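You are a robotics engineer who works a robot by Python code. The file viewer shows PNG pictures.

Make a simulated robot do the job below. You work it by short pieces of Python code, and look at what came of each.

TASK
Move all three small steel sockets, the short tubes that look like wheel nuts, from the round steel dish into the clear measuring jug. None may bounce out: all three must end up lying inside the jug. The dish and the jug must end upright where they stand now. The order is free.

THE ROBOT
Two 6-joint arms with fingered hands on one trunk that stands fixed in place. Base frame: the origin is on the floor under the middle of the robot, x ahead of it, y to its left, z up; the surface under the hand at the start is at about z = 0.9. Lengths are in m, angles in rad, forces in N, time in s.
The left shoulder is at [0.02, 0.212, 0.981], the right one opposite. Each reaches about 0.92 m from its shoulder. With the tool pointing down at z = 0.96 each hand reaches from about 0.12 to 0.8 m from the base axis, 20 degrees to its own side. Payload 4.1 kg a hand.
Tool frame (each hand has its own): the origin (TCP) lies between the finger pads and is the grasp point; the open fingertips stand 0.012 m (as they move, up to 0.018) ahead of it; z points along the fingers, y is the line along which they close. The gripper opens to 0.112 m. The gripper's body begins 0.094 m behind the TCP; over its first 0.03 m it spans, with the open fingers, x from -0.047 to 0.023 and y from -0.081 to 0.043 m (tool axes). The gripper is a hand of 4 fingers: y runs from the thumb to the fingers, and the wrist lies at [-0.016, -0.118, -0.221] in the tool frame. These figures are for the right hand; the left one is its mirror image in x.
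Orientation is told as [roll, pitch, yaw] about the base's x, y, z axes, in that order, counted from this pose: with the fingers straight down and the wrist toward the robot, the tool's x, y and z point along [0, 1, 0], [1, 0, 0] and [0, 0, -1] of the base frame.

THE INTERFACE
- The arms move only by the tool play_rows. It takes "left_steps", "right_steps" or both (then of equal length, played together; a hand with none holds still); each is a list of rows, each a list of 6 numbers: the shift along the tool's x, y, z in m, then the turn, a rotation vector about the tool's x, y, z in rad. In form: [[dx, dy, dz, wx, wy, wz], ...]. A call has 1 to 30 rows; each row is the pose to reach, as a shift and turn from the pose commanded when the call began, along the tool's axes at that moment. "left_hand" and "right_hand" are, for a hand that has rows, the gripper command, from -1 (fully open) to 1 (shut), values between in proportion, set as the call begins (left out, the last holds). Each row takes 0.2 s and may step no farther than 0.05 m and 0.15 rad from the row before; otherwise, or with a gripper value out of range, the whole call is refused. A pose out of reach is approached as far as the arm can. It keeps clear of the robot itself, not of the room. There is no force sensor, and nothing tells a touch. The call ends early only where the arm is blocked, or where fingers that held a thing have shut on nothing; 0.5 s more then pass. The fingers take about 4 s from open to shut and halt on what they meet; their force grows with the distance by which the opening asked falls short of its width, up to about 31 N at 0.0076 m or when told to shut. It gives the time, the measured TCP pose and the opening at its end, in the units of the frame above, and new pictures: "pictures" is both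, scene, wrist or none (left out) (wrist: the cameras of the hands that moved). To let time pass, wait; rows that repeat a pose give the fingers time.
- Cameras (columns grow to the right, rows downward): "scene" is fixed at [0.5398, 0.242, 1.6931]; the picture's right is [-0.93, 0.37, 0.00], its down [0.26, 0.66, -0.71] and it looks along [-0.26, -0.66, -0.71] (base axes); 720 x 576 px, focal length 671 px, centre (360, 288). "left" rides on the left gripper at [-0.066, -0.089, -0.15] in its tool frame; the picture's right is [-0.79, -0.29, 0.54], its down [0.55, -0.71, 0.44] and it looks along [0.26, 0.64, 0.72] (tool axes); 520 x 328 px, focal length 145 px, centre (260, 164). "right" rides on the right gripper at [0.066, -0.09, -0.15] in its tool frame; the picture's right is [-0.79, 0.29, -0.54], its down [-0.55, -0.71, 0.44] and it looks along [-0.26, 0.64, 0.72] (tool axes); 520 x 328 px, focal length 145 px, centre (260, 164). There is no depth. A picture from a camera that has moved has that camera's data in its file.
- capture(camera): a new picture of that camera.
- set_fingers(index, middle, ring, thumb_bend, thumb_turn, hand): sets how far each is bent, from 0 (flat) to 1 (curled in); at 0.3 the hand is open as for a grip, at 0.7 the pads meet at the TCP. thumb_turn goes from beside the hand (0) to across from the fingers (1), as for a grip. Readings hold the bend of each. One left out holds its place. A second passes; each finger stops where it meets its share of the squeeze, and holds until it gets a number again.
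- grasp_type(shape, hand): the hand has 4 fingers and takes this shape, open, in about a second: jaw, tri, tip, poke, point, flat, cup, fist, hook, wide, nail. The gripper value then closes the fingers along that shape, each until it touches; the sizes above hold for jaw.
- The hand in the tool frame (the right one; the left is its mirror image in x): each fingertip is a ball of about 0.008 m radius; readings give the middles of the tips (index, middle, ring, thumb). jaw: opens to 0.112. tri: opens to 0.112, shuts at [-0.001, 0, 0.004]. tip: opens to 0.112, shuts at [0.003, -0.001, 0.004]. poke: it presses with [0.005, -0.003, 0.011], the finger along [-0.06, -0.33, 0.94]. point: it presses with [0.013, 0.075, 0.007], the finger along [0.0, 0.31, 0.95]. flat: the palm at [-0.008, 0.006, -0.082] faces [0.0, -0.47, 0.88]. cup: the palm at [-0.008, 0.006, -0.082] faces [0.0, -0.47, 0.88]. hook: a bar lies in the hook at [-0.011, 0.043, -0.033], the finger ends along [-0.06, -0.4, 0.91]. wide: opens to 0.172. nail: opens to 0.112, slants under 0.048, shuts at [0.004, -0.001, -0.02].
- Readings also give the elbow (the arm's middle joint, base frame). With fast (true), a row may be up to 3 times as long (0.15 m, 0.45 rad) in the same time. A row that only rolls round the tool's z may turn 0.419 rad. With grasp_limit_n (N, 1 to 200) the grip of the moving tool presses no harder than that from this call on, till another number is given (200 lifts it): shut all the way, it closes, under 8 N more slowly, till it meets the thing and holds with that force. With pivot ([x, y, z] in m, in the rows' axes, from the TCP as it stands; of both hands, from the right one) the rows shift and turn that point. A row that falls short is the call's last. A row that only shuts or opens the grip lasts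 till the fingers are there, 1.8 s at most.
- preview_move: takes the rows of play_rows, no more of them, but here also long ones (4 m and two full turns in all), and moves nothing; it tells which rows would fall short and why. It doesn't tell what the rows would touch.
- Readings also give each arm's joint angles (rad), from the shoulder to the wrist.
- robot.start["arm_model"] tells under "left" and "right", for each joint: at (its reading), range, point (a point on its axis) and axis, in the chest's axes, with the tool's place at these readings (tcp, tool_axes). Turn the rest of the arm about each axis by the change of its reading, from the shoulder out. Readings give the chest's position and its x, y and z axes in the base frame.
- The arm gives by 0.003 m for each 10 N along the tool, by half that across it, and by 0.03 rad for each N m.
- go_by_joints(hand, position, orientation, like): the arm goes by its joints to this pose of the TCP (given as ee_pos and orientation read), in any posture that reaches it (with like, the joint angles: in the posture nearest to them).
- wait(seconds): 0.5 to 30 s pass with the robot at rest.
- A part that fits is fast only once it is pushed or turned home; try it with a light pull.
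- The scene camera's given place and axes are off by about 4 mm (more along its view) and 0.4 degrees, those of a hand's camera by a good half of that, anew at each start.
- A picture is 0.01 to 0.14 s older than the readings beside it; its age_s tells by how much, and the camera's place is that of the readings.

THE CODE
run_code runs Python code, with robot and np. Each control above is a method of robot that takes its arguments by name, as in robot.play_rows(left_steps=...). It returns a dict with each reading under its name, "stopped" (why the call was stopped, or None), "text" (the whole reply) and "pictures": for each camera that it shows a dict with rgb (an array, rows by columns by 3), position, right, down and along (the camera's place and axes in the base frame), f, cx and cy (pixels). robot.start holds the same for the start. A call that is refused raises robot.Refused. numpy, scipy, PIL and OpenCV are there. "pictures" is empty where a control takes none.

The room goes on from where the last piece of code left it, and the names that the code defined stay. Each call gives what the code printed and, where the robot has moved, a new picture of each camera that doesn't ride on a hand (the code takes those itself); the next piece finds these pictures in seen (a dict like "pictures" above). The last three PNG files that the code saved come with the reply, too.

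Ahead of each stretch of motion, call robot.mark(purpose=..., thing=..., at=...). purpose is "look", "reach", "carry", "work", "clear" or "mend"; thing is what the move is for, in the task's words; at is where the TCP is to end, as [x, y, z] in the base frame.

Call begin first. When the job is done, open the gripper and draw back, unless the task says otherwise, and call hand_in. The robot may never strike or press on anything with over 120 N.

Request:
begin()

```text
The code runs in /workdir/runs/start0.
clock: 0.0
left_ee_pos: [0.3193, -0.0397, 1.2423]
left_orientation: [0.0, -0.001, -0.463]
left_width: 0.1116
left_shape: jaw
left_bend: [0.3, 0.3, 0.3, 0.3, 0.97]
left_fingertips: [[-0.0115, 0.0632, 0.0042], [0.0105, 0.064, 0.0034], [0.0339, 0.0647, -0.0001], [-0.0002, -0.0646, 0.0019]]
left_joint angles: [-1.173, 0.18, 0.0, 1.524, -0.557, 1.267, 0.731]
left_elbow: [0.0594, 0.2457, 1.3513]
right_ee_pos: [0.3658, -0.4155, 1.2154]
right_orientation: [0.0, 0.0, -0.462]
right_width: 0.1115
right_shape: jaw
right_bend: [0.3, 0.3, 0.3, 0.3, 0.97]
right_fingertips: [[0.0115, 0.063, 0.0043], [-0.0113, 0.064, 0.0037], [-0.0336, 0.0644, -0.0003], [-0.0003, -0.0636, 0.0021]]
right_joint angles: [-0.206, -0.208, 0.0, 1.648, -0.724, 1.232, 0.641]
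right_elbow: [-0.0169, -0.3481, 1.3243]
chest position: [-0.0003, -0.0003, 0.9798]
chest axes: [[1.0, 0.0, 0.0], [0.0, 1.0, 0.0], [0.0, 0.0, 1.0]]
at 0 s; pictures: scene
```

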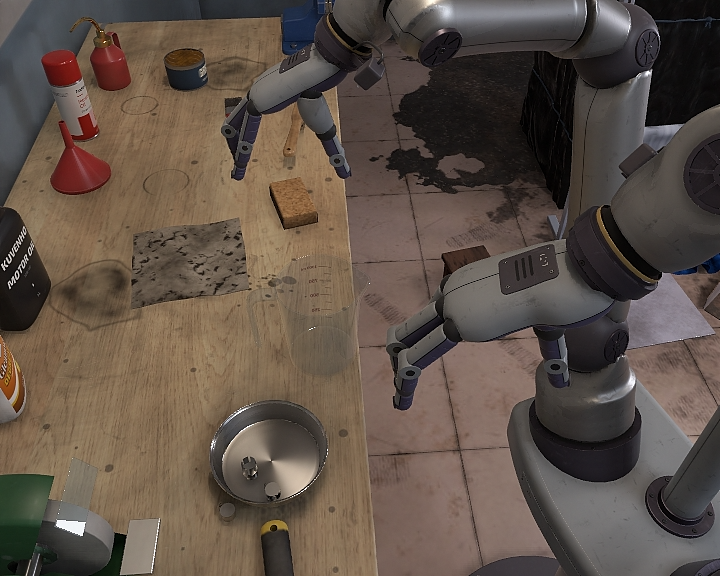

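```python
from PIL import Image
import cv2, json
print(robot.start.keys())
print(robot.start['arm_model'])
P={}
for c in ['scene','left','right']:
    r=robot.capture(camera=c)
    P[c]=r['pictures'][c]
    print({k:v for k,v in P[c].items() if k!='rgb'})
def save(a,name,s=1,box=None):
    if box: a=a[box[1]:box[3],box[0]:box[2]]
    Image.fromarray(a).resize((int(a.shape[1]*s),int(a.shape[0]*s)),Image.LANCZOS).save(name)
save(P['scene']['rgb'],'a.png',6,(190,380,350,540))
save(P['left']['rgb'],'b.png',2)
save(P['right']['rgb'],'c.png',2)
```

```text
dict_keys(['stopped', 'text', 'clock', 'left_ee_pos', 'left_orientation', 'left_width', 'left_shape', 'left_bend', 'left_fingertips', 'left_joint angles', 'left_elbow', 'right_ee_pos', 'right_orientation', 'right_width', 'right_shape', 'right_bend', 'right_fingertips', 'right_joint angles', 'right_elbow', 'chest position', 'chest axes', 'pictures', 'arm_model'])
{'left': {'at': [-1.17286, 0.18029, 0.0, 1.52297, -0.55746, 1.26781, 0.73164], 'range': [[-2.25147, 2.25147], [-1.46608, 2.05949], [0.0, 0.0], [0.03491, 2.56563], [-2.86234, 2.86234], [-2.00713, 2.00713], [-3.00197, 3.00197]], 'point': [[0.02, 0.1566, -0.1514], [0.02, 0.2119, 0.0], [0.0278, 0.2322, 0.1095], [0.0597, 0.2465, 0.3703], [0.0961, 0.1735, 0.4226], [0.2201, 0.0277, 0.4839], [0.2578, 0.0089, 0.428]], 'axis': [[0.0, 0.3429, 0.9394], [0.9219, 0.364, -0.1329], [0.0, 0.0, 0.0], [0.9219, 0.364, -0.1329], [-0.3841, 0.9037, -0.1892], [0.8094, 0.4281, 0.4019], [-0.5386, 0.2685, 0.7987]], 'slides': [False, False, False, False, False, False, False], 'tcp': [0.3185, -0.0398, 0.2625], 'tool_axes': [[0.446, 0.8951, -0.0001], [0.8951, -0.4459, -0.0001], [-0.0001, -0.0001, -1.0]]}, 'right': {'at': [-0.20543, -0.207, 0.0, 1.64846, -0.72361, 1.23273, 0.63966], 'range': [[-2.25147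, 2.25147], [-1.46608, 2.05949], [0.0, 0.0], [0.03491, 2.56563], [-2.86234, 2.86234], [-2.00713, 2.00713], [-3.00197, 3.00197]], 'point': [[0.02, -0.1566, -0.1514], [0.02, -0.2119, 0.0], [-0.0025, -0.2538, 0.1011], [-0.0201, -0.3472, 0.3463], [0.0625, -0.3474, 0.397], [0.2522, -0.3778, 0.4559], [0.29, -0.3966, 0.4]], 'axis': [[0.0, 0.3429, -0.9394], [-0.204, 0.9196, 0.3357], [0.0, 0.0, 0.0], [-0.204, 0.9196, 0.3357], [0.9708, 0.1457, 0.1906], [-0.0692, 0.9307, -0.3593], [0.5387, -0.2683, -0.7986]], 'slides': [False, False, False, False, False, False, False], 'tcp': [0.3654, -0.4157, 0.2345], 'tool_axes': [[0.4457, 0.8952, 0.0], [0.8952, -0.4457, 0.0], [0.0, 0.0, -1.0]]}}
{'position': array([0.5398, 0.242 , 1.6931]), 'right': array([-0.928 ,  0.3725,  0.    ]), 'down': array([ 0.2638,  0.6573, -0.706 ]), 'along': array([-0.263 , -0.6552, -0.7082]), 'f': 670.9, 'cx': 360.0, 'cy': 288.0, 'age_s': 0.018}
{'position': array([ 0.2093, -0.0585,  1.3948]), 'right': array([-0.6108, -0.582 , -0.537 ]), 'down': array([-0.389 ,  0.8112, -0.4367]), 'along': array([ 0.6897, -0.058 , -0.7218]), 'f': 144.8, 'cx': 260.0, 'cy': 164.0, 'age_s': 0.022}
{'position': array([ 0.3138, -0.3167,  1.3662]), 'right': array([-0.097 , -0.8368,  0.5389]), 'down': array([-0.8822, -0.1784, -0.4359]), 'along': array([ 0.4609, -0.5176, -0.7209]), 'f': 144.8, 'cx': 260.0, 'cy': 164.0, 'age_s': 0.04}
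at 0 s; pictures: a.png, b.png, c.png
```

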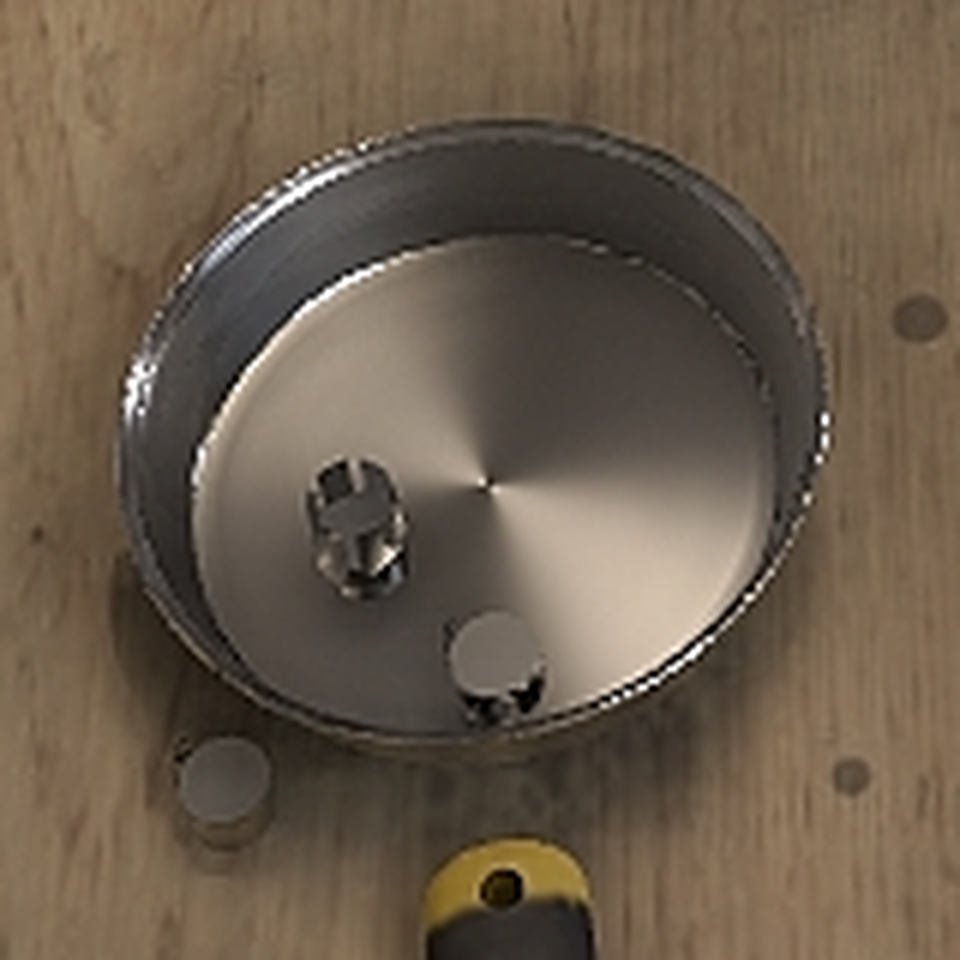

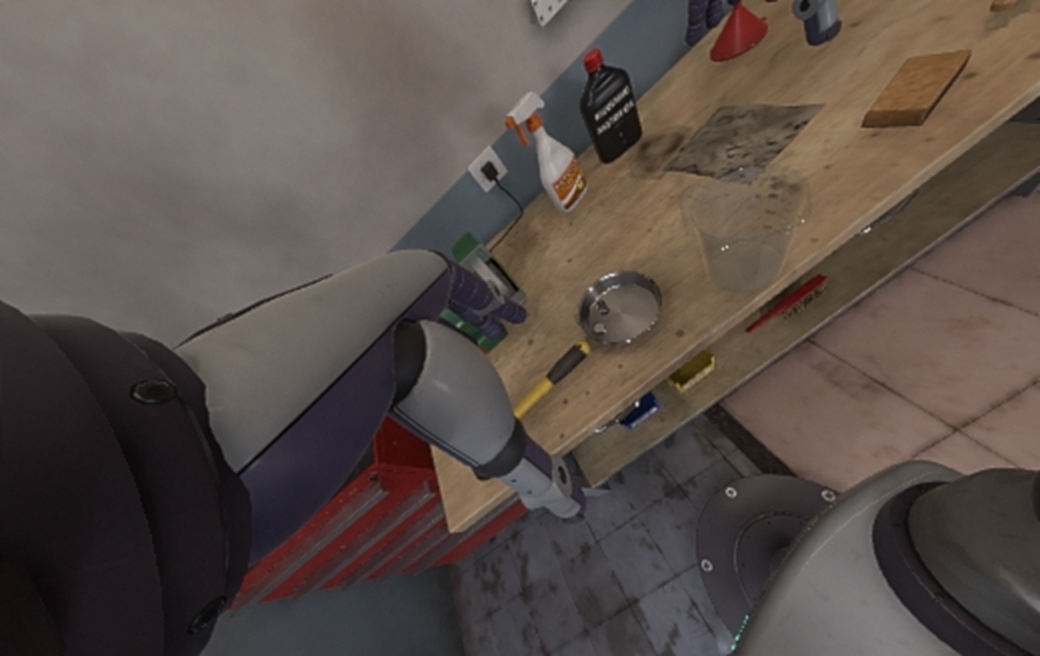

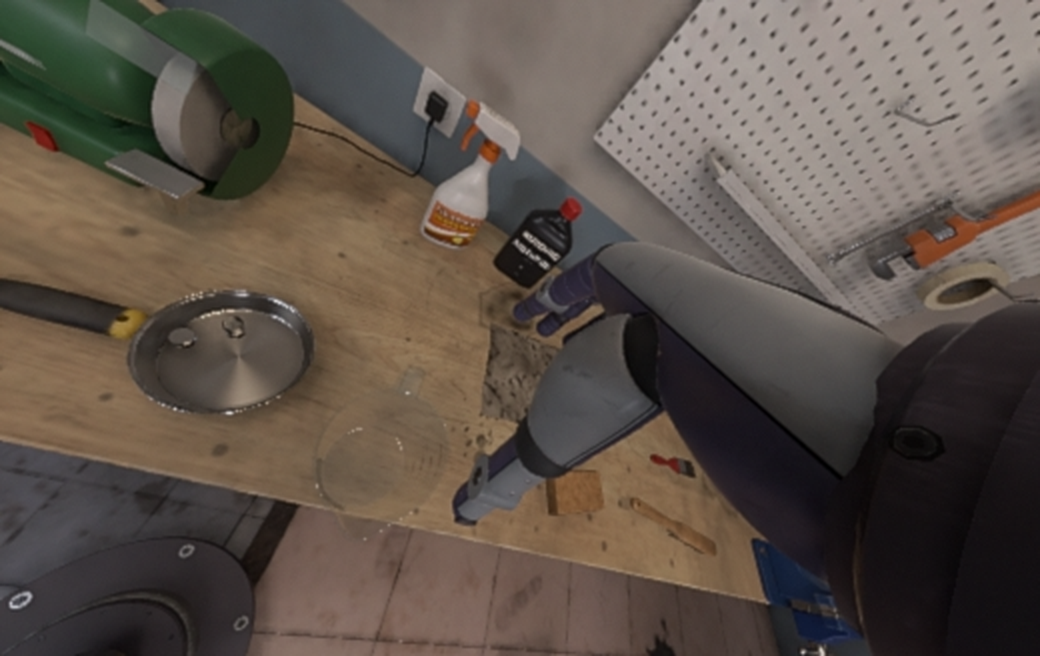

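```python
ims=[robot.capture(camera='scene')['pictures']['scene']['rgb'].astype(float) for i in range(6)]
S=np.mean(ims,0).astype(np.uint8)
save(S,'a.png',12,(210,445,295,530))
save(P['left']['rgb'],'b.png',12,(275,120,345,190))
save(P['right']['rgb'],'c.png',9,(50,130,170,220))
```

```text
at 0 s; pictures: a.png, b.png, c.png
```

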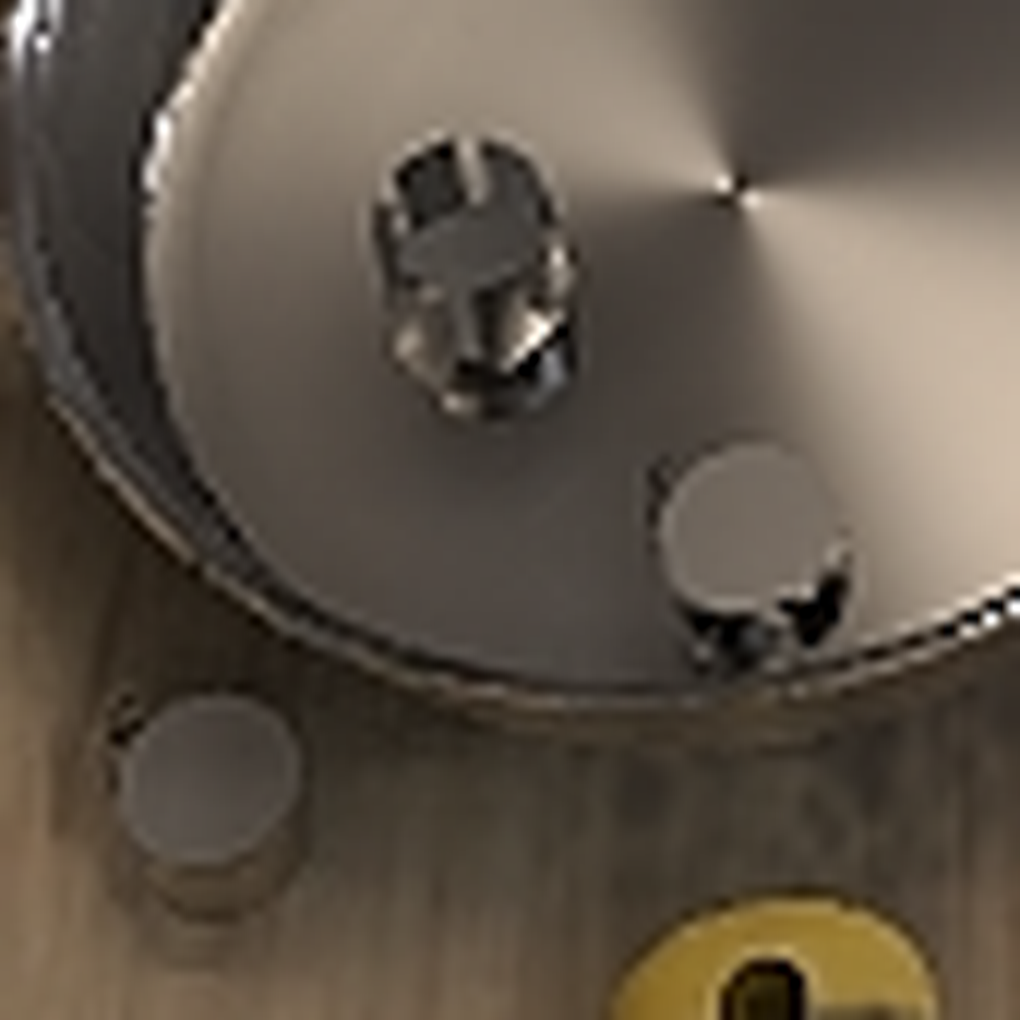

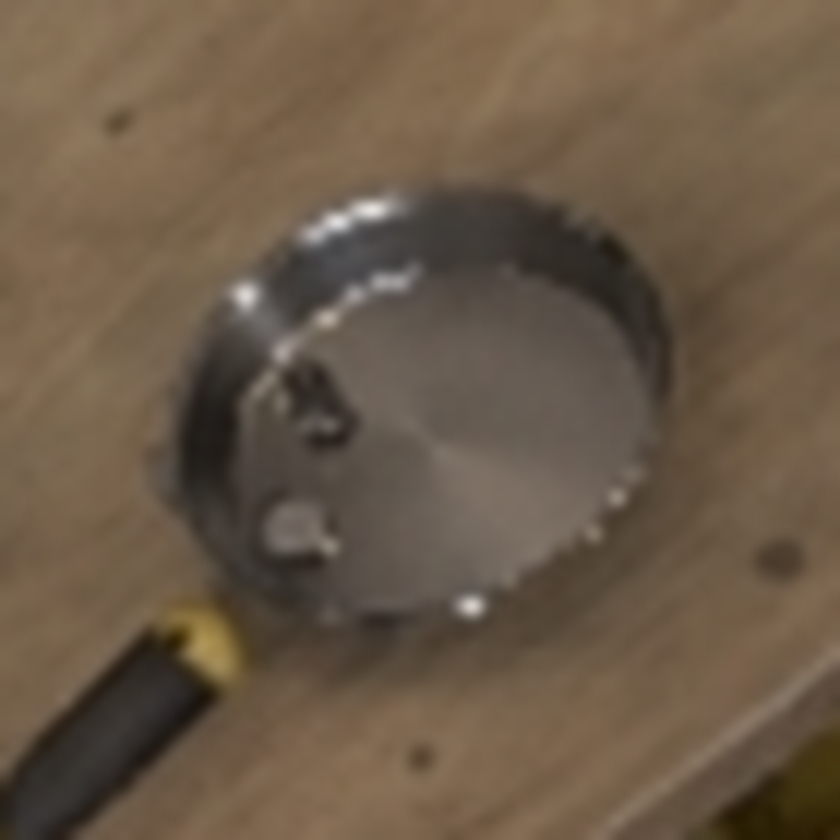

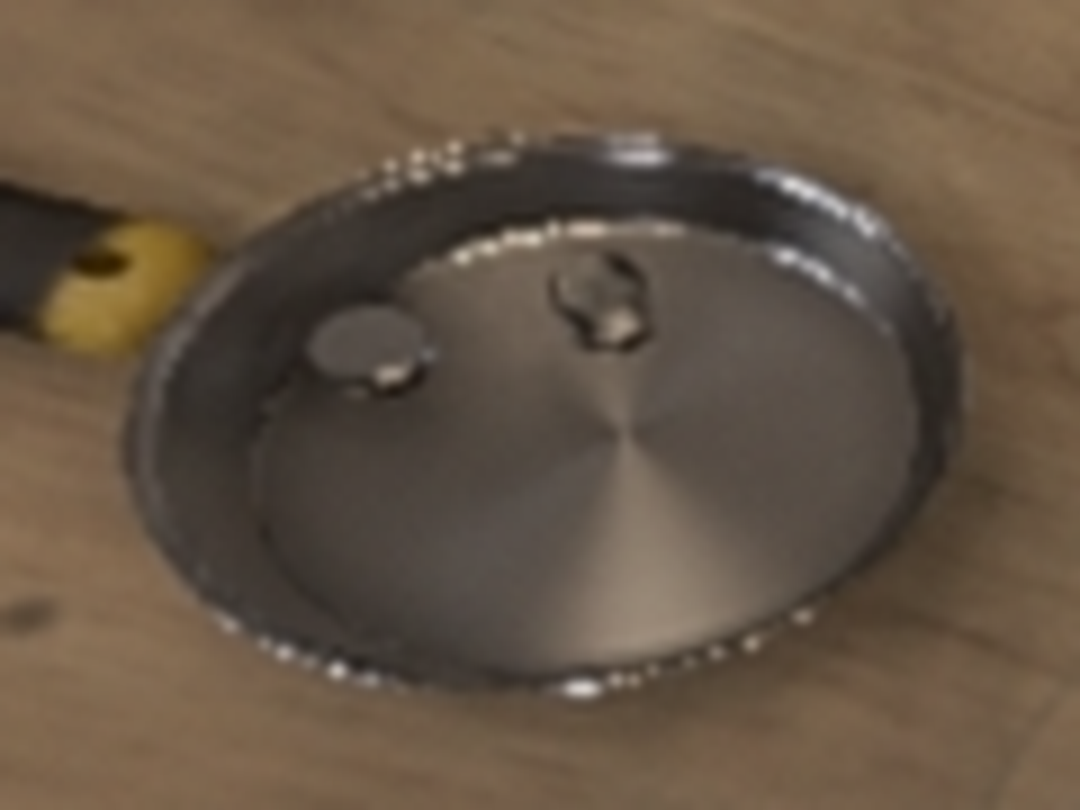

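```python
def ray(c,u,v):
    d=c['along']+c['right']*(u-c['cx'])/c['f']+c['down']*(v-c['cy'])/c['f']
    return np.array(c['position']),d/np.linalg.norm(d)
def onz(c,u,v,z):
    o,d=ray(c,u,v); return o+d*(z-o[2])/d[2]
def proj(c,p):
    q=np.asarray(p)-c['position']; z=q@c['along']
    return np.stack([c['cx']+c['f']*(q@c['right'])/z,c['cy']+c['f']*(q@c['down'])/z],-1)
def tri(obs):
    A=np.zeros((3,3));b=np.zeros(3)
    for c,u,v in obs:
        o,d=ray(c,u,v);M=np.eye(3)-np.outer(d,d);A+=M;b+=M@o
    p=np.linalg.solve(A,b)
    return p,[np.round(proj(c,p)-[u,v],2) for c,u,v in obs]
np.set_printoptions(precision=4,suppress=True)
sc,L,R=P['scene'],P['left'],P['right']
print('dish centre',tri([(sc,210+735/12,445+190/12),(L,275+440/12,120+450/12),(R,50+625/9,130+435/9)]))
print('s2 top',tri([(sc,210+748/12,445+527/12),(L,275+295/12,120+528/12),(R,50+367/9,130+342/9)]))
print('s1 mid',tri([(sc,210+478/12,445+275/12),(L,275+318/12,120+408/12),(R,50+603/9,130+303/9)]))
print('hole',tri([(sc,210+765/12,445+1000/12),(L,275+175/12,120+637/12),(R,50+98/9,130+262/9)]))
print('knot',tri([(sc,190+920/6,380+320/6),(L,275+780/12,120+558/12),(R,110,225)]))
save(S,'a.png',6,(230,230,390,400))
save(P['left']['rgb'],'b.png',10,(325,70,420,160))
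save(P['right']['rgb'],'c.png',9,(140,170,250,280))
```

```text
dish centre (array([ 0.4752, -0.2216,  0.917 ]), [array([1.87, 1.48]), array([-0.75, -0.79]), array([0.59, 0.79])])
s2 top (array([ 0.4871, -0.1738,  0.9362]), [array([1.22, 0.72]), array([-0.26, -0.36]), array([0.49, 0.17])])
s1 mid (array([ 0.5051, -0.2115,  0.9365]), [array([1.26, 0.85]), array([-0.34, -0.4 ]), array([0.47, 0.27])])
hole (array([ 0.5002, -0.1264,  0.9341]), [array([0.86, 0.4 ]), array([-0.13, -0.2 ]), array([0.41, 0.04])])
knot (array([ 0.3731, -0.2316,  0.9104]), [array([0.66, 0.36]), array([-0.08, -0.23]), array([ 0.21, -0.07])])
at 0 s; pictures: a.png, b.png, c.png
```

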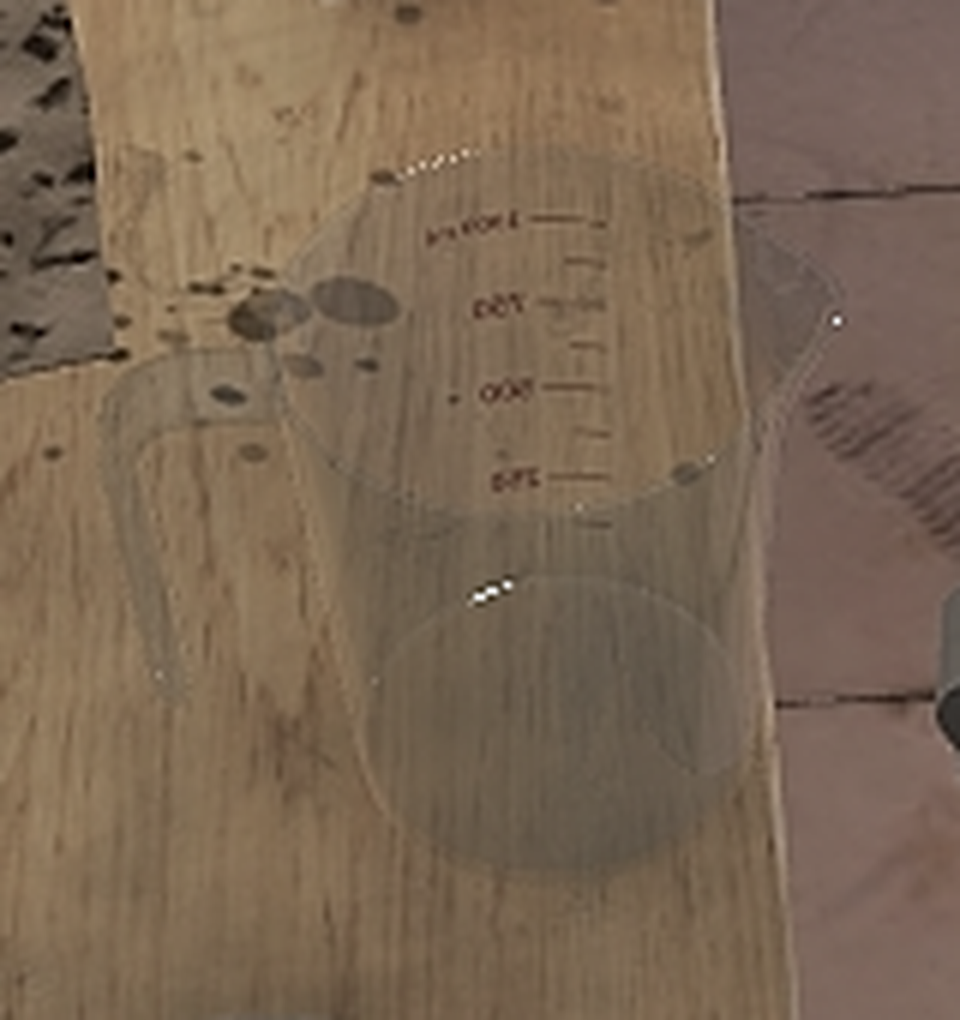

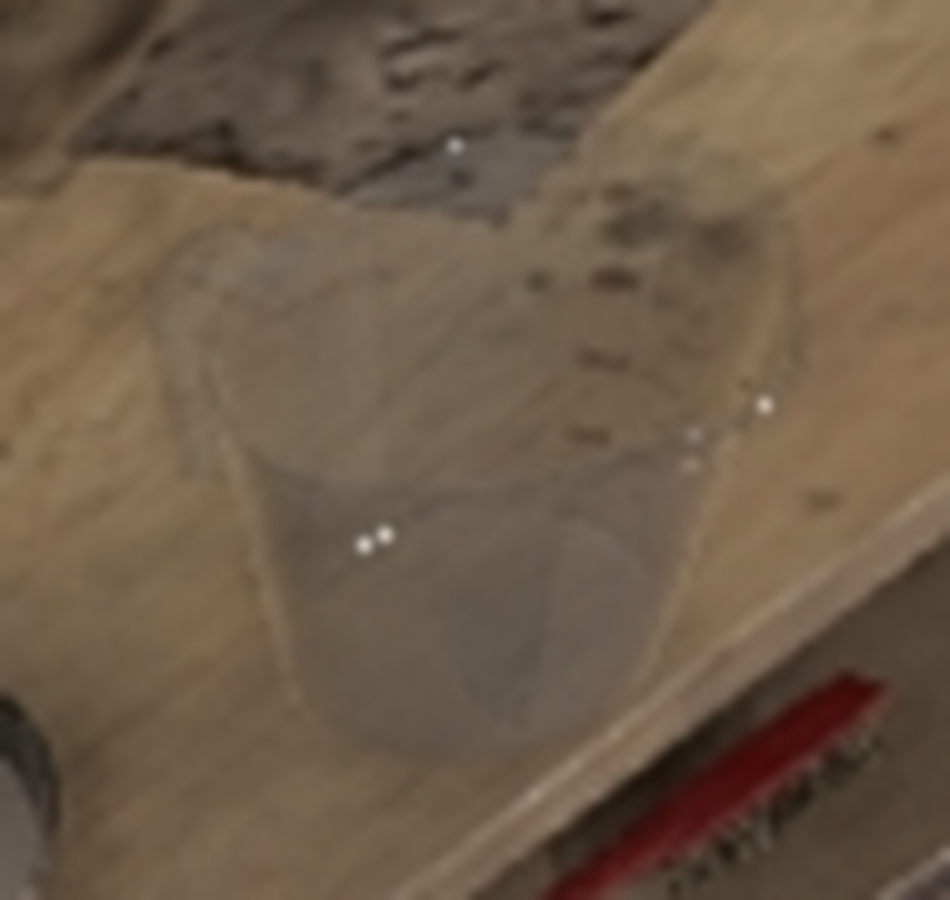

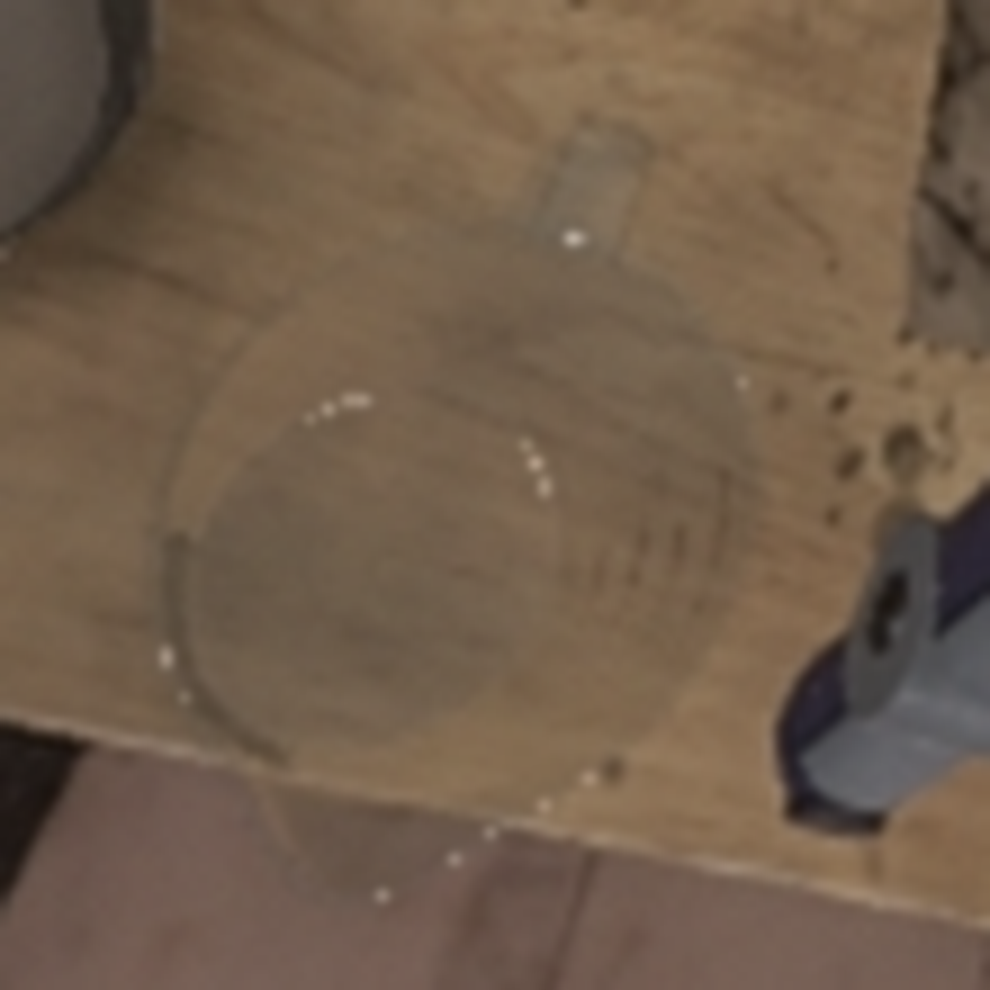

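```python
from scipy.optimize import least_squares
from scipy.spatial.transform import Rotation as Rot
def cv(pts,s,o): return [(o[0]+x/s,o[1]+y/s) for x,y in pts]
def fitc(obs,x0,z=None):
    def res(x):
        zz=x[3] if z is None else z
        out=[]
        for c,pts in obs:
            for u,v in pts:
                p=onz(c,u,v,zz); out.append(np.hypot(p[0]-x[0],p[1]-x[1])-x[2])
        return np.array(out)
    r=least_squares(res,x0); return r.x,np.std(r.fun)
rimS=cv([(118,450),(150,335),(250,205),(400,130),(520,118),(650,155),(770,250),(828,400),(800,530),(700,660),(560,735),(430,742),(300,712),(180,625),(130,540)],6,(190,380))
rimR=cv([(122,450),(180,315),(300,220),(450,155),(600,130),(750,160),(880,235),(965,370),(930,510),(800,625),(600,697),(400,690),(250,640),(150,550)],9,(50,130))
rimL=cv([(170,440),(240,290),(370,195),(480,185),(600,230),(675,350),(640,480),(540,575),(400,625),(280,605),(200,540)],12,(275,120))
print('dish rim',fitc([(sc,rimS),(R,rimR),(L,rimL)],[.47,-.22,.07,.94]))
flS=cv([(192,500),(215,415),(290,315),(400,255),(520,235),(640,262),(740,345),(778,450),(745,580),(660,665),(240,660)],6,(190,380))
flR=cv([(255,460),(300,360),(440,262),(600,225),(760,240),(880,320),(918,430),(860,560),(700,650),(330,600)],9,(50,130))
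print('dish floor',fitc([(sc,flS),(R,flR)],[.47,-.22,.07,.91]))
jS=cv([(272,340),(310,240),(400,178),(530,148),(650,170),(740,440),(690,475),(580,510),(450,510),(335,465),(285,400)],6,(230,230))
jR=cv([(163,550),(190,410),(270,310),(370,250),(490,228),(640,270),(742,382),(760,490),(720,640),(650,740),(165,660)],9,(140,170))
jL=cv([(200,330),(250,450),(380,490),(500,485),(620,465),(455,146),(340,190),(560,130),(700,150),(790,230)],10,(325,70))
print('jug rim',fitc([(sc,jS),(R,jR),(L,jL)],[.35,-.35,.06,1.05]))
jbS=cv([(365,720),(400,640),(490,593),(570,575),(670,605),(735,680),(735,780),(660,855),(560,878),(450,855),(385,800)],6,(230,230))
jbR=cv([(190,580),(230,480),(330,408),(440,400),(527,447),(555,530),(520,660),(430,735),(330,755),(230,700)],9,(140,170))
print('jug bottom',fitc([(sc,jbS),(R,jbR)],[.35,-.35,.05,.91]))
for z in (.925,.93,.935,.94):
    print(z,'s3',onz(sc,210+210/12,445+778/12,z),'s2',onz(sc,210+748/12,445+527/12,z))
t3=cv([(120,790),(150,725),(220,692),(280,720),(300,770),(265,835),(195,865),(140,840)],12,(210,445))
t2=cv([(660,540),(690,470),(760,441),(820,470),(838,520),(805,585),(735,613),(680,590)],12,(210,445))
print(fitc([(sc,t3)],[.55,-.17,.01],z=.93),fitc([(sc,t2)],[.48,-.17,.01],z=.936))
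print(proj(L,onz(sc,210+210/12,445+778/12,.93)),275+160/12,120+470/12)
```

```text
dish rim (array([ 0.4755, -0.2215,  0.0743,  0.9485]), np.float64(0.0016844005629501621))
dish floor (array([ 0.4767, -0.2221,  0.0622,  0.9238]), np.float64(0.0011913093598308127))
jug rim (array([ 0.3501, -0.3761,  0.0588,  1.0506]), np.float64(0.002910109427807403))
jug bottom (array([ 0.3506, -0.3758,  0.0475,  0.9142]), np.float64(0.0016285446455812874))
0.925 s3 [ 0.5459 -0.1752  0.925 ] s2 [ 0.4874 -0.1815  0.925 ]
0.93 s3 [ 0.5459 -0.1725  0.93  ] s2 [ 0.4877 -0.1787  0.93  ]
0.935 s3 [ 0.5458 -0.1697  0.935 ] s2 [ 0.4881 -0.176   0.935 ]
0.94 s3 [ 0.5458 -0.167   0.94  ] s2 [ 0.4884 -0.1732  0.94  ]
(array([ 0.5459, -0.1725,  0.009 ]), np.float64(0.00016244277388920603)) (array([ 0.4881, -0.1755,  0.0093]), np.float64(0.00021105401101854745))
[287.8233 158.8569] 288.3333333333333 159.16666666666666
at 0 s; pictures: none, as the robot has not moved
```

```python
R0=np.array([[0,1,0],[1,0,0],[0,0,-1.]]).T
def ori2R(o): return Rot.from_euler('xyz',o).as_matrix()@R0
AM=robot.start['arm_model']; CH=np.array(robot.start['chest position'])
def fk(h,q):
    m=AM[h];Rm=np.eye(3);t=np.zeros(3);pts=[]
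    for i in range(7):
        p=np.array(m['point'][i]);a=np.array(m['axis'][i])
        pts.append(Rm@p+t+CH)
        Ri=Rot.from_rotvec(a*(q[i]-m['at'][i])).as_matrix()
        t=Rm@(p-Ri@p)+t;Rm=Rm@Ri
    return Rm@np.array(m['tcp'])+t+CH,Rm@np.array(m['tool_axes']).T,np.array(pts)
def ik(h,p,Rt,q0=None):
    q0=np.array(AM[h]['at'] if q0 is None else q0)
    def res(q):
        a,b,_=fk(h,q);return np.r_[a-p,0.3*Rot.from_matrix(b@Rt.T).as_rotvec(),q[2]]
    r=least_squares(res,q0);return r.x,np.abs(r.fun).max()
st=robot.start
lp=np.array(st['left_ee_pos']);lR=ori2R(st['left_orientation'])
lt=np.array([lp+lR@np.array(t) for t in st['left_fingertips']]);print(lt)
def segd(p,a,b):
    t=np.clip((p-a)@(b-a)/((b-a)@(b-a)),0,1);return np.linalg.norm(p-a-t*(b-a))
rp=np.array(st['right_ee_pos']);rR=ori2R(st['right_orientation'])
def row(p0,Ra,p,Rb): return list(Ra.T@(np.array(p)-p0))+list(Rot.from_matrix(Ra.T@Rb).as_rotvec())
for nm,p,o in [('s1',[.505,-.211,.93],[0,0,-.4]),('s1h',[.505,-.211,1.0],[0,0,-.4]),('s2',[.487,-.174,.93],[0,0,-.245]),('s2h',[.487,-.174,1.0],[0,0,-.245]),('s3',[.546,-.171,.925],[0,0,-.95]),('s3h',[.546,-.171,1.0],[0,0,-.95]),('jug',[.35,-.376,.98],[0,.3,-.46])]:
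    q,e=ik('right',np.array(p),ori2R(o));pts=fk('right',q)[2]
    print(nm,q,round(e,4),'wrist',pts[5],'d',min(min(segd(t,pts[i],pts[i+1]) for i in (3,4,5)) for t in lt))
    print('   ',robot.preview_move(right_steps=[row(rp,rR,p,ori2R(o))])['text'])
save(S,'a.png',5,(200,0,420,200))
save(S,'b.png',3,(370,100,720,430))
```

```text
[[ 0.3707 -0.0782  1.2382]
 [ 0.3813 -0.0589  1.239 ]
 [ 0.3923 -0.0383  1.2425]
 [ 0.2614 -0.011   1.2403]]
s1 [-0.2283  0.3224 -0.      2.2848 -1.6153  0.6527  1.947 ] 0.0 wrist [ 0.3897 -0.1803  1.1514] d 0.1335427574808759
    every row is in reach
right fingertips at the last pose, as now bent (base frame): [[0.567, -0.225, 0.926], [0.559, -0.246, 0.926], [0.55, -0.267, 0.93], [0.446, -0.186, 0.928]]
s1h [-0.3446  0.2383 -0.      2.1425 -1.2662  0.7528  1.6135] 0.0 wrist [ 0.3897 -0.1802  1.2214] d 0.10511440617009161
    every row is in reach
right fingertips at the last pose, as now bent (base frame): [[0.567, -0.225, 0.996], [0.559, -0.246, 0.996], [0.55, -0.267, 1.0], [0.446, -0.186, 0.998]]
s2 [-0.2765  0.3008 -0.      2.3487 -1.6877  0.5928  1.9397] 0.0 wrist [ 0.3683 -0.1614  1.1514] d 0.11978972398269781
    every row is in reach
right fingertips at the last pose, as now bent (base frame): [[0.551, -0.178, 0.926], [0.546, -0.2, 0.926], [0.54, -0.223, 0.93], [0.424, -0.159, 0.928]]
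s2h [-0.4069  0.2118 -0.      2.2063 -1.2776  0.6888  1.5645] 0.0 wrist [ 0.3683 -0.1614  1.2214] d 0.08489323026200148
    every row is in reach
right fingertips at the last pose, as now bent (base frame): [[0.551, -0.178, 0.996], [0.546, -0.2, 0.996], [0.54, -0.223, 1.0], [0.424, -0.159, 0.998]]
s3 [-0.4278  0.5947  0.      1.9336 -1.1916  1.0653  2.1757] 0.0 wrist [ 0.4638 -0.0845  1.1465] d 0.06444676146495837
    every row is in reach
right fingertips at the last pose, as now bent (base frame): [[0.592, -0.215, 0.921], [0.574, -0.23, 0.921], [0.555, -0.243, 0.925], [0.508, -0.119, 0.923]]
s3h [-0.4913  0.5248 -0.      1.7806 -1.0577  1.1999  1.9739] 0.0 wrist [ 0.4638 -0.0845  1.2214] d 0.047347461256061416
    right hand would fall short: row 1 (row 1: the arm would meet the other arm; short by 0.079 m and 0.087 rad; another posture of the arm reaches the last pose)
right fingertips at the last pose, as now bent (base frame): [[0.592, -0.215, 0.996], [0.574, -0.23, 0.996], [0.555, -0.243, 1.0], [0.508, -0.119, 0.998]]
jug [ 0.0566 -0.0812 -0.      2.2282 -0.7105  0.7531  0.8182] 0.0 wrist [ 0.3001 -0.3697  1.2265] d 0.30016970014483957
    every row is in reach
right fingertips at the last pose, as now bent (base frame): [[0.408, -0.392, 0.957], [0.398, -0.413, 0.957], [0.389, -0.434, 0.961], [0.294, -0.349, 0.997]]
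at 0 s; pictures: scene, a.png, b.png
```

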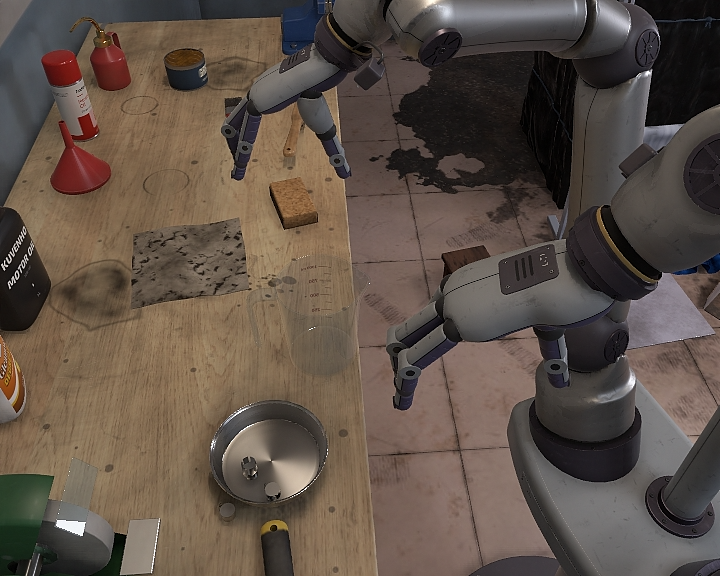

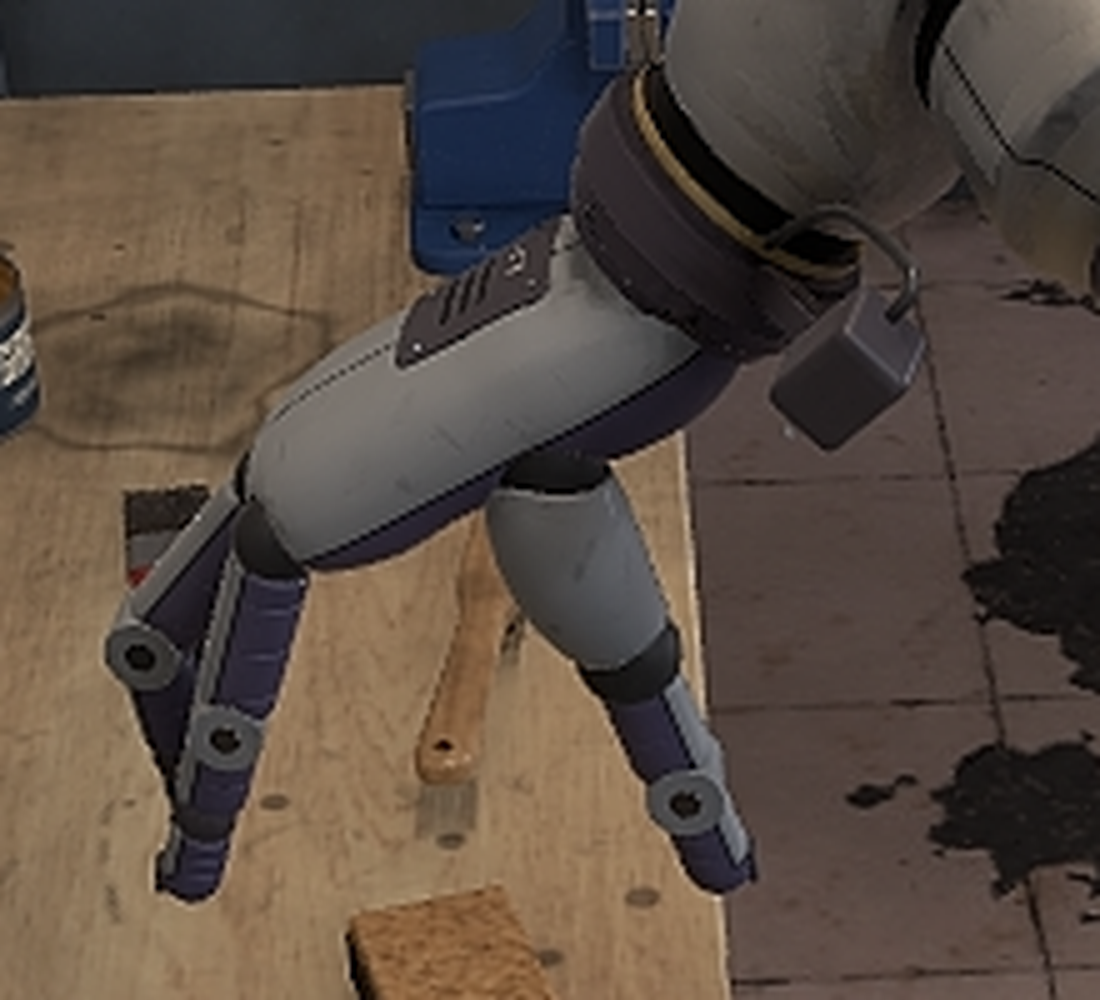

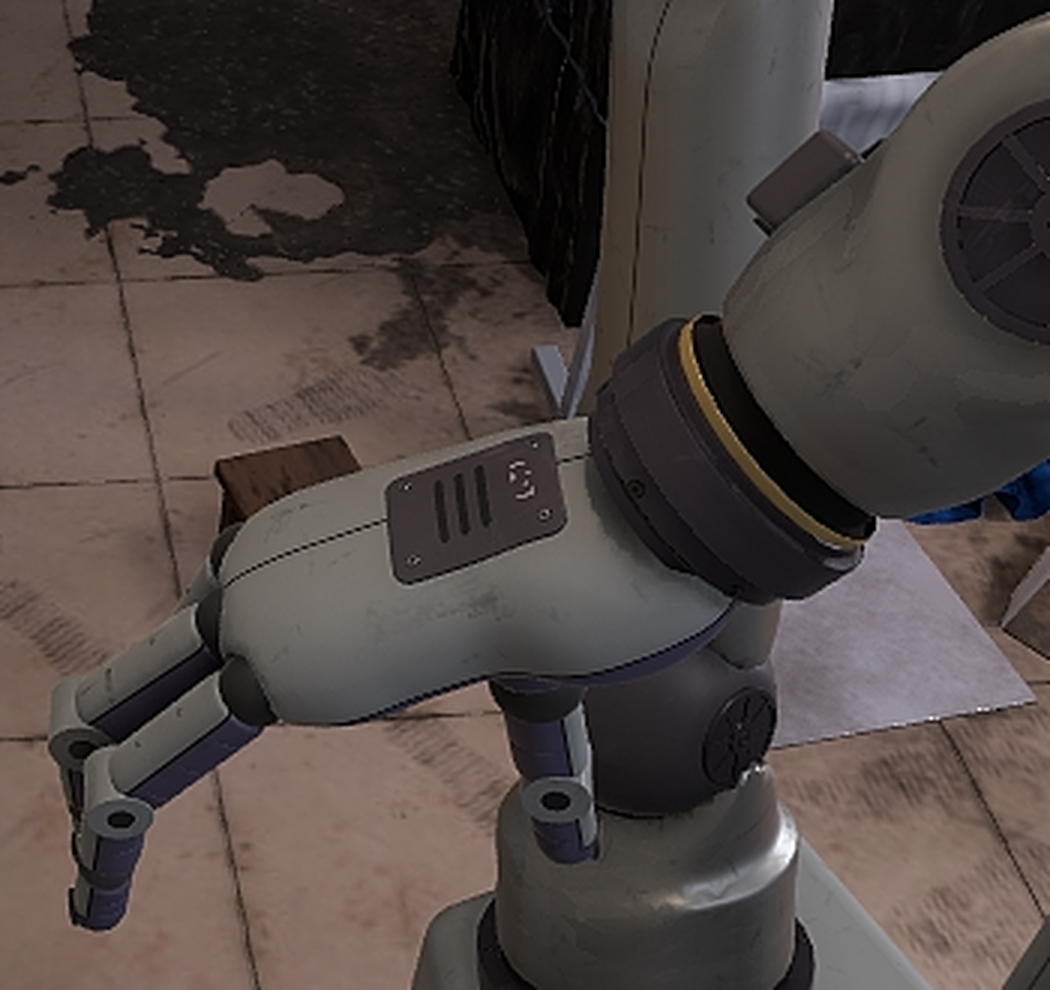

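```python
robot.mark(purpose='reach',thing='first steel socket in the dish',at=[0.487,-0.174,0.93])
r=robot.grasp_type(shape='tip',hand='right');print(r['text']);last=r
```

```text
clock: 0.9
left_ee_pos: [0.3193, -0.0397, 1.2423]
left_orientation: [0.0, -0.001, -0.463]
left_width: 0.1116
left_shape: jaw
left_bend: [0.3, 0.3, 0.3, 0.3, 0.97]
left_fingertips: [[-0.0115, 0.0632, 0.0042], [0.0105, 0.064, 0.0034], [0.0339, 0.0647, -0.0001], [-0.0002, -0.0646, 0.0019]]
left_joint angles: [-1.173, 0.18, 0.0, 1.524, -0.557, 1.267, 0.731]
left_elbow: [0.0594, 0.2457, 1.3513]
right_ee_pos: [0.3657, -0.4155, 1.2154]
right_orientation: [0.0, 0.0, -0.462]
right_width: 0.112
right_shape: tip
right_bend: [0.3, 0.9, 0.9, 0.3, 0.97]
right_fingertips: [[0.0115, 0.063, 0.0043], [-0.0104, -0.0157, -0.0336], [-0.0278, -0.0182, -0.0368], [-0.0003, -0.0636, 0.0021]]
right_joint angles: [-0.206, -0.208, 0.0, 1.649, -0.724, 1.232, 0.641]
right_elbow: [-0.0169, -0.3481, 1.3243]
chest position: [-0.0003, -0.0003, 0.9798]
chest axes: [[1.0, 0.0, 0.0], [0.0, 1.0, 0.0], [0.0, 0.0, 1.0]]
at 1 s; pictures: scene
```

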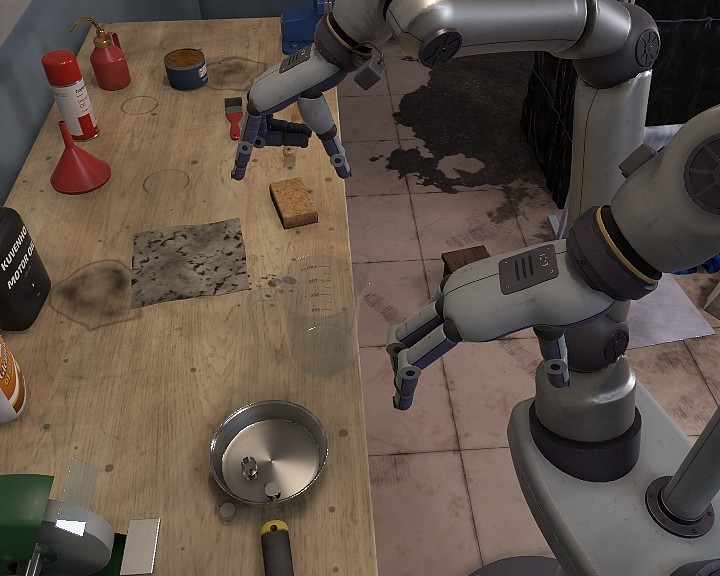

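```python
from scipy.spatial.transform import Slerp
from math import comb
cmd={'right':[np.array(last['right_ee_pos']),ori2R(last['right_orientation'])],'left':[np.array(last['left_ee_pos']),ori2R(last['left_orientation'])]}
def ease(t): return 0.35*t+0.65*(3*t*t-2*t**3)
def bez(pts,s):
    n=len(pts)-1;return sum(comb(n,i)*s**i*(1-s)**(n-i)*np.array(p,float) for i,p in enumerate(pts))
def curve(h,ctrl,Rb,n,r0=0,r1=1):
    p0,Ra=cmd[h];pts=[p0]+list(ctrl)
    ss=np.linspace(0,1,400);C=np.array([bez(pts,s) for s in ss]);d=np.r_[0,np.cumsum(np.linalg.norm(np.diff(C,axis=0),axis=1))]+ss*1e-9
    sl=Slerp([0,1],Rot.from_matrix([Ra,Rb]));out=[]
    for i in range(1,n+1):
        e=ease(i/n);s=np.interp(e*d[-1],d,ss)
        out.append((bez(pts,s),sl(np.clip((e-r0)/(r1-r0),0,1)).as_matrix()))
    return out
def rows(h,poses): return [[float(x) for x in row(*cmd[h],p,Rb)] for p,Rb in poses]
def g(w): return 1-2*w/0.112
def show(r):
    print({k:r[k] for k in ['stopped','clock','right_ee_pos','right_orientation','right_width','right_bend','right_fingertips','right_joint angles']})
def play(rposes,lposes=None,**kw):
    global last
    a=dict(right_steps=rows('right',rposes))
    if lposes: a['left_steps']=rows('left',lposes)
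    r=robot.play_rows(**a,**kw);last=r;show(r)
    if r['stopped']: print(r['text'])
    else:
        cmd['right']=list(rposes[-1])
        if lposes: cmd['left']=list(lposes[-1])
    return r
rp_=curve('right',[[.47,-.25,1.19],[.486,-.175,0.995]],ori2R([0,0,-.25]),14)
lp_=curve('left',[[.29,.19,1.25]],ori2R([0,0,0]),10);lp_+= [lp_[-1]]*4
pv=robot.preview_move(right_steps=rows('right',rp_),left_steps=rows('left',lp_))['text'];print(pv)
if 'every row is in reach' in pv:
    r=play(rp_,lp_,right_hand=g(0.036),pictures='both')
    H1=r;V1=robot.capture(camera='right')['pictures']['right']
    save(V1['rgb'],'a.png',2)
    u,v=proj(V1,[.5,-.19,.93]).astype(int);print(u,v)
    save(V1['rgb'],'b.png',10,(u-50,v-50,u+50,v+50))
```

```text
every row is in reach
left fingertips at the last pose, as now bent (base frame): [[0.352, 0.178, 1.247], [0.353, 0.201, 1.247], [0.353, 0.224, 1.251], [0.225, 0.19, 1.249]]
right fingertips at the last pose, as now bent (base frame): [[0.55, -0.179, 0.991], [0.468, -0.182, 1.029], [0.462, -0.197, 1.033], [0.424, -0.159, 0.993]]
{'stopped': None, 'clock': 4.2, 'right_ee_pos': [0.4854, -0.1759, 0.9944], 'right_orientation': [0.001, 0.001, -0.253], 'right_width': 0.0355, 'right_bend': [0.58, 0.91, 0.94, 0.58, 1.0], 'right_fingertips': [[0.0082, 0.025, 0.005], [-0.0114, -0.0168, -0.0348], [-0.0265, -0.0216, -0.0461], [0.0004, -0.0265, 0.0035]], 'right_joint angles': [-0.398, 0.213, 0.0, 2.227, -1.306, 0.682, 1.599]}
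245 198
at 4 s; pictures: scene, a.png, b.png
```

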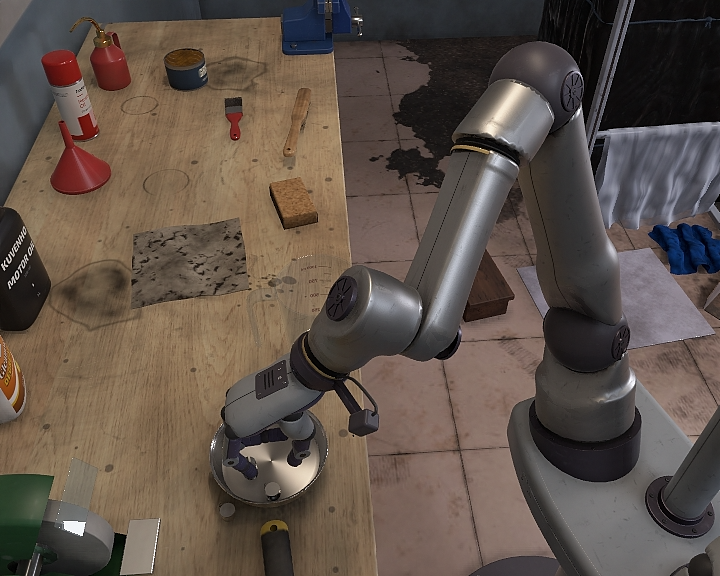

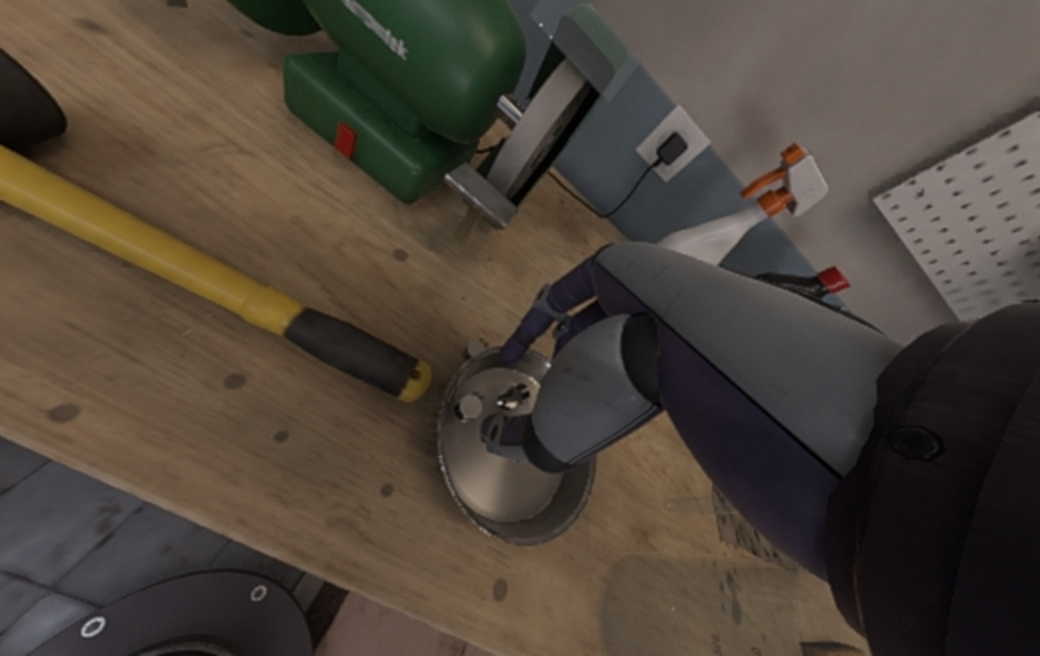

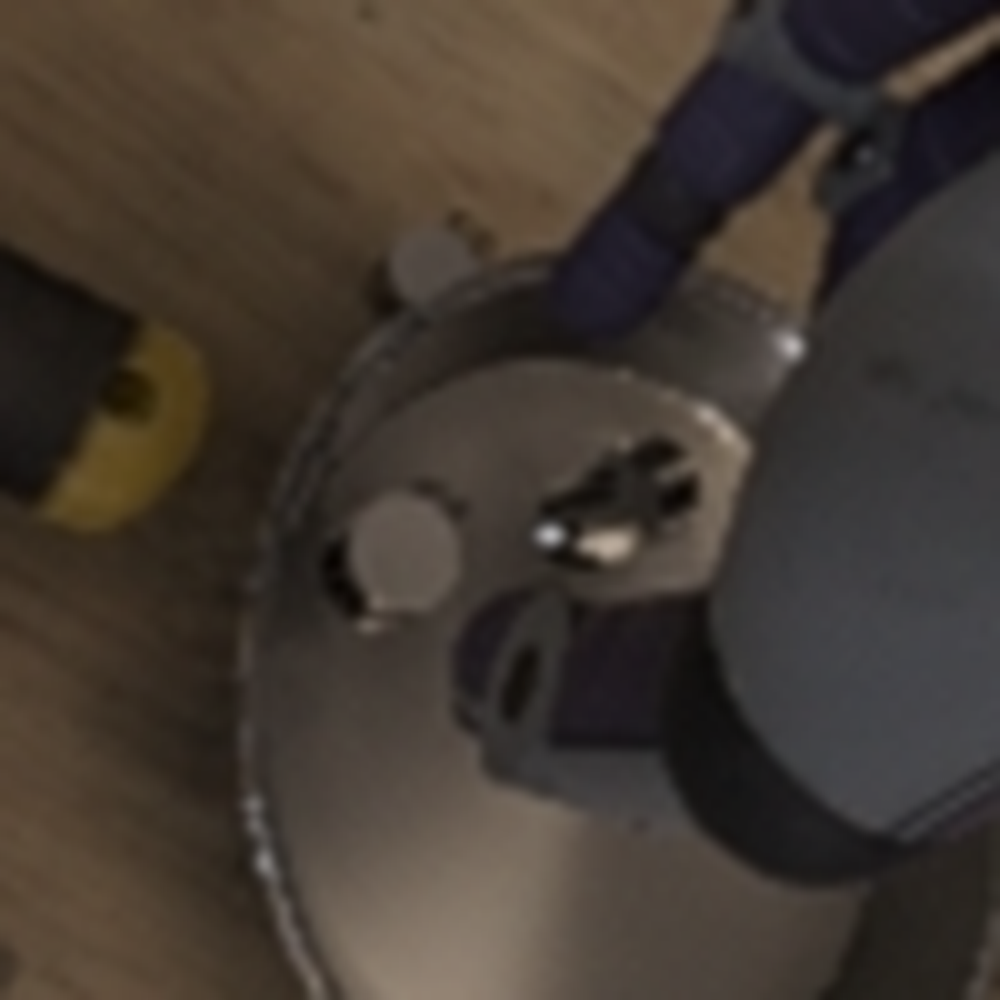

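```python
def avg(cam,n=8):
    ps=[robot.capture(camera=cam)['pictures'][cam] for i in range(n)]
    c=dict(ps[-1]);c['rgb']=np.mean([p['rgb'].astype(float) for p in ps],0).round().astype(np.uint8);return c
def gam(a,gm=0.65): return (255*(a/255.)**gm).astype(np.uint8)
V1=avg('right');S1=avg('scene');L1=avg('left')
save(gam(V1['rgb']),'a.png',18,(218,163,274,219))
save(gam(S1['rgb']),'b.png',8,(205,405,335,535))
u,v=proj(L1,[.5,-.19,.93]).astype(int);print(u,v)
save(L1['rgb'],'c.png',2)
```

```text
393 105
at 4 s; pictures: a.png, b.png, c.png
```

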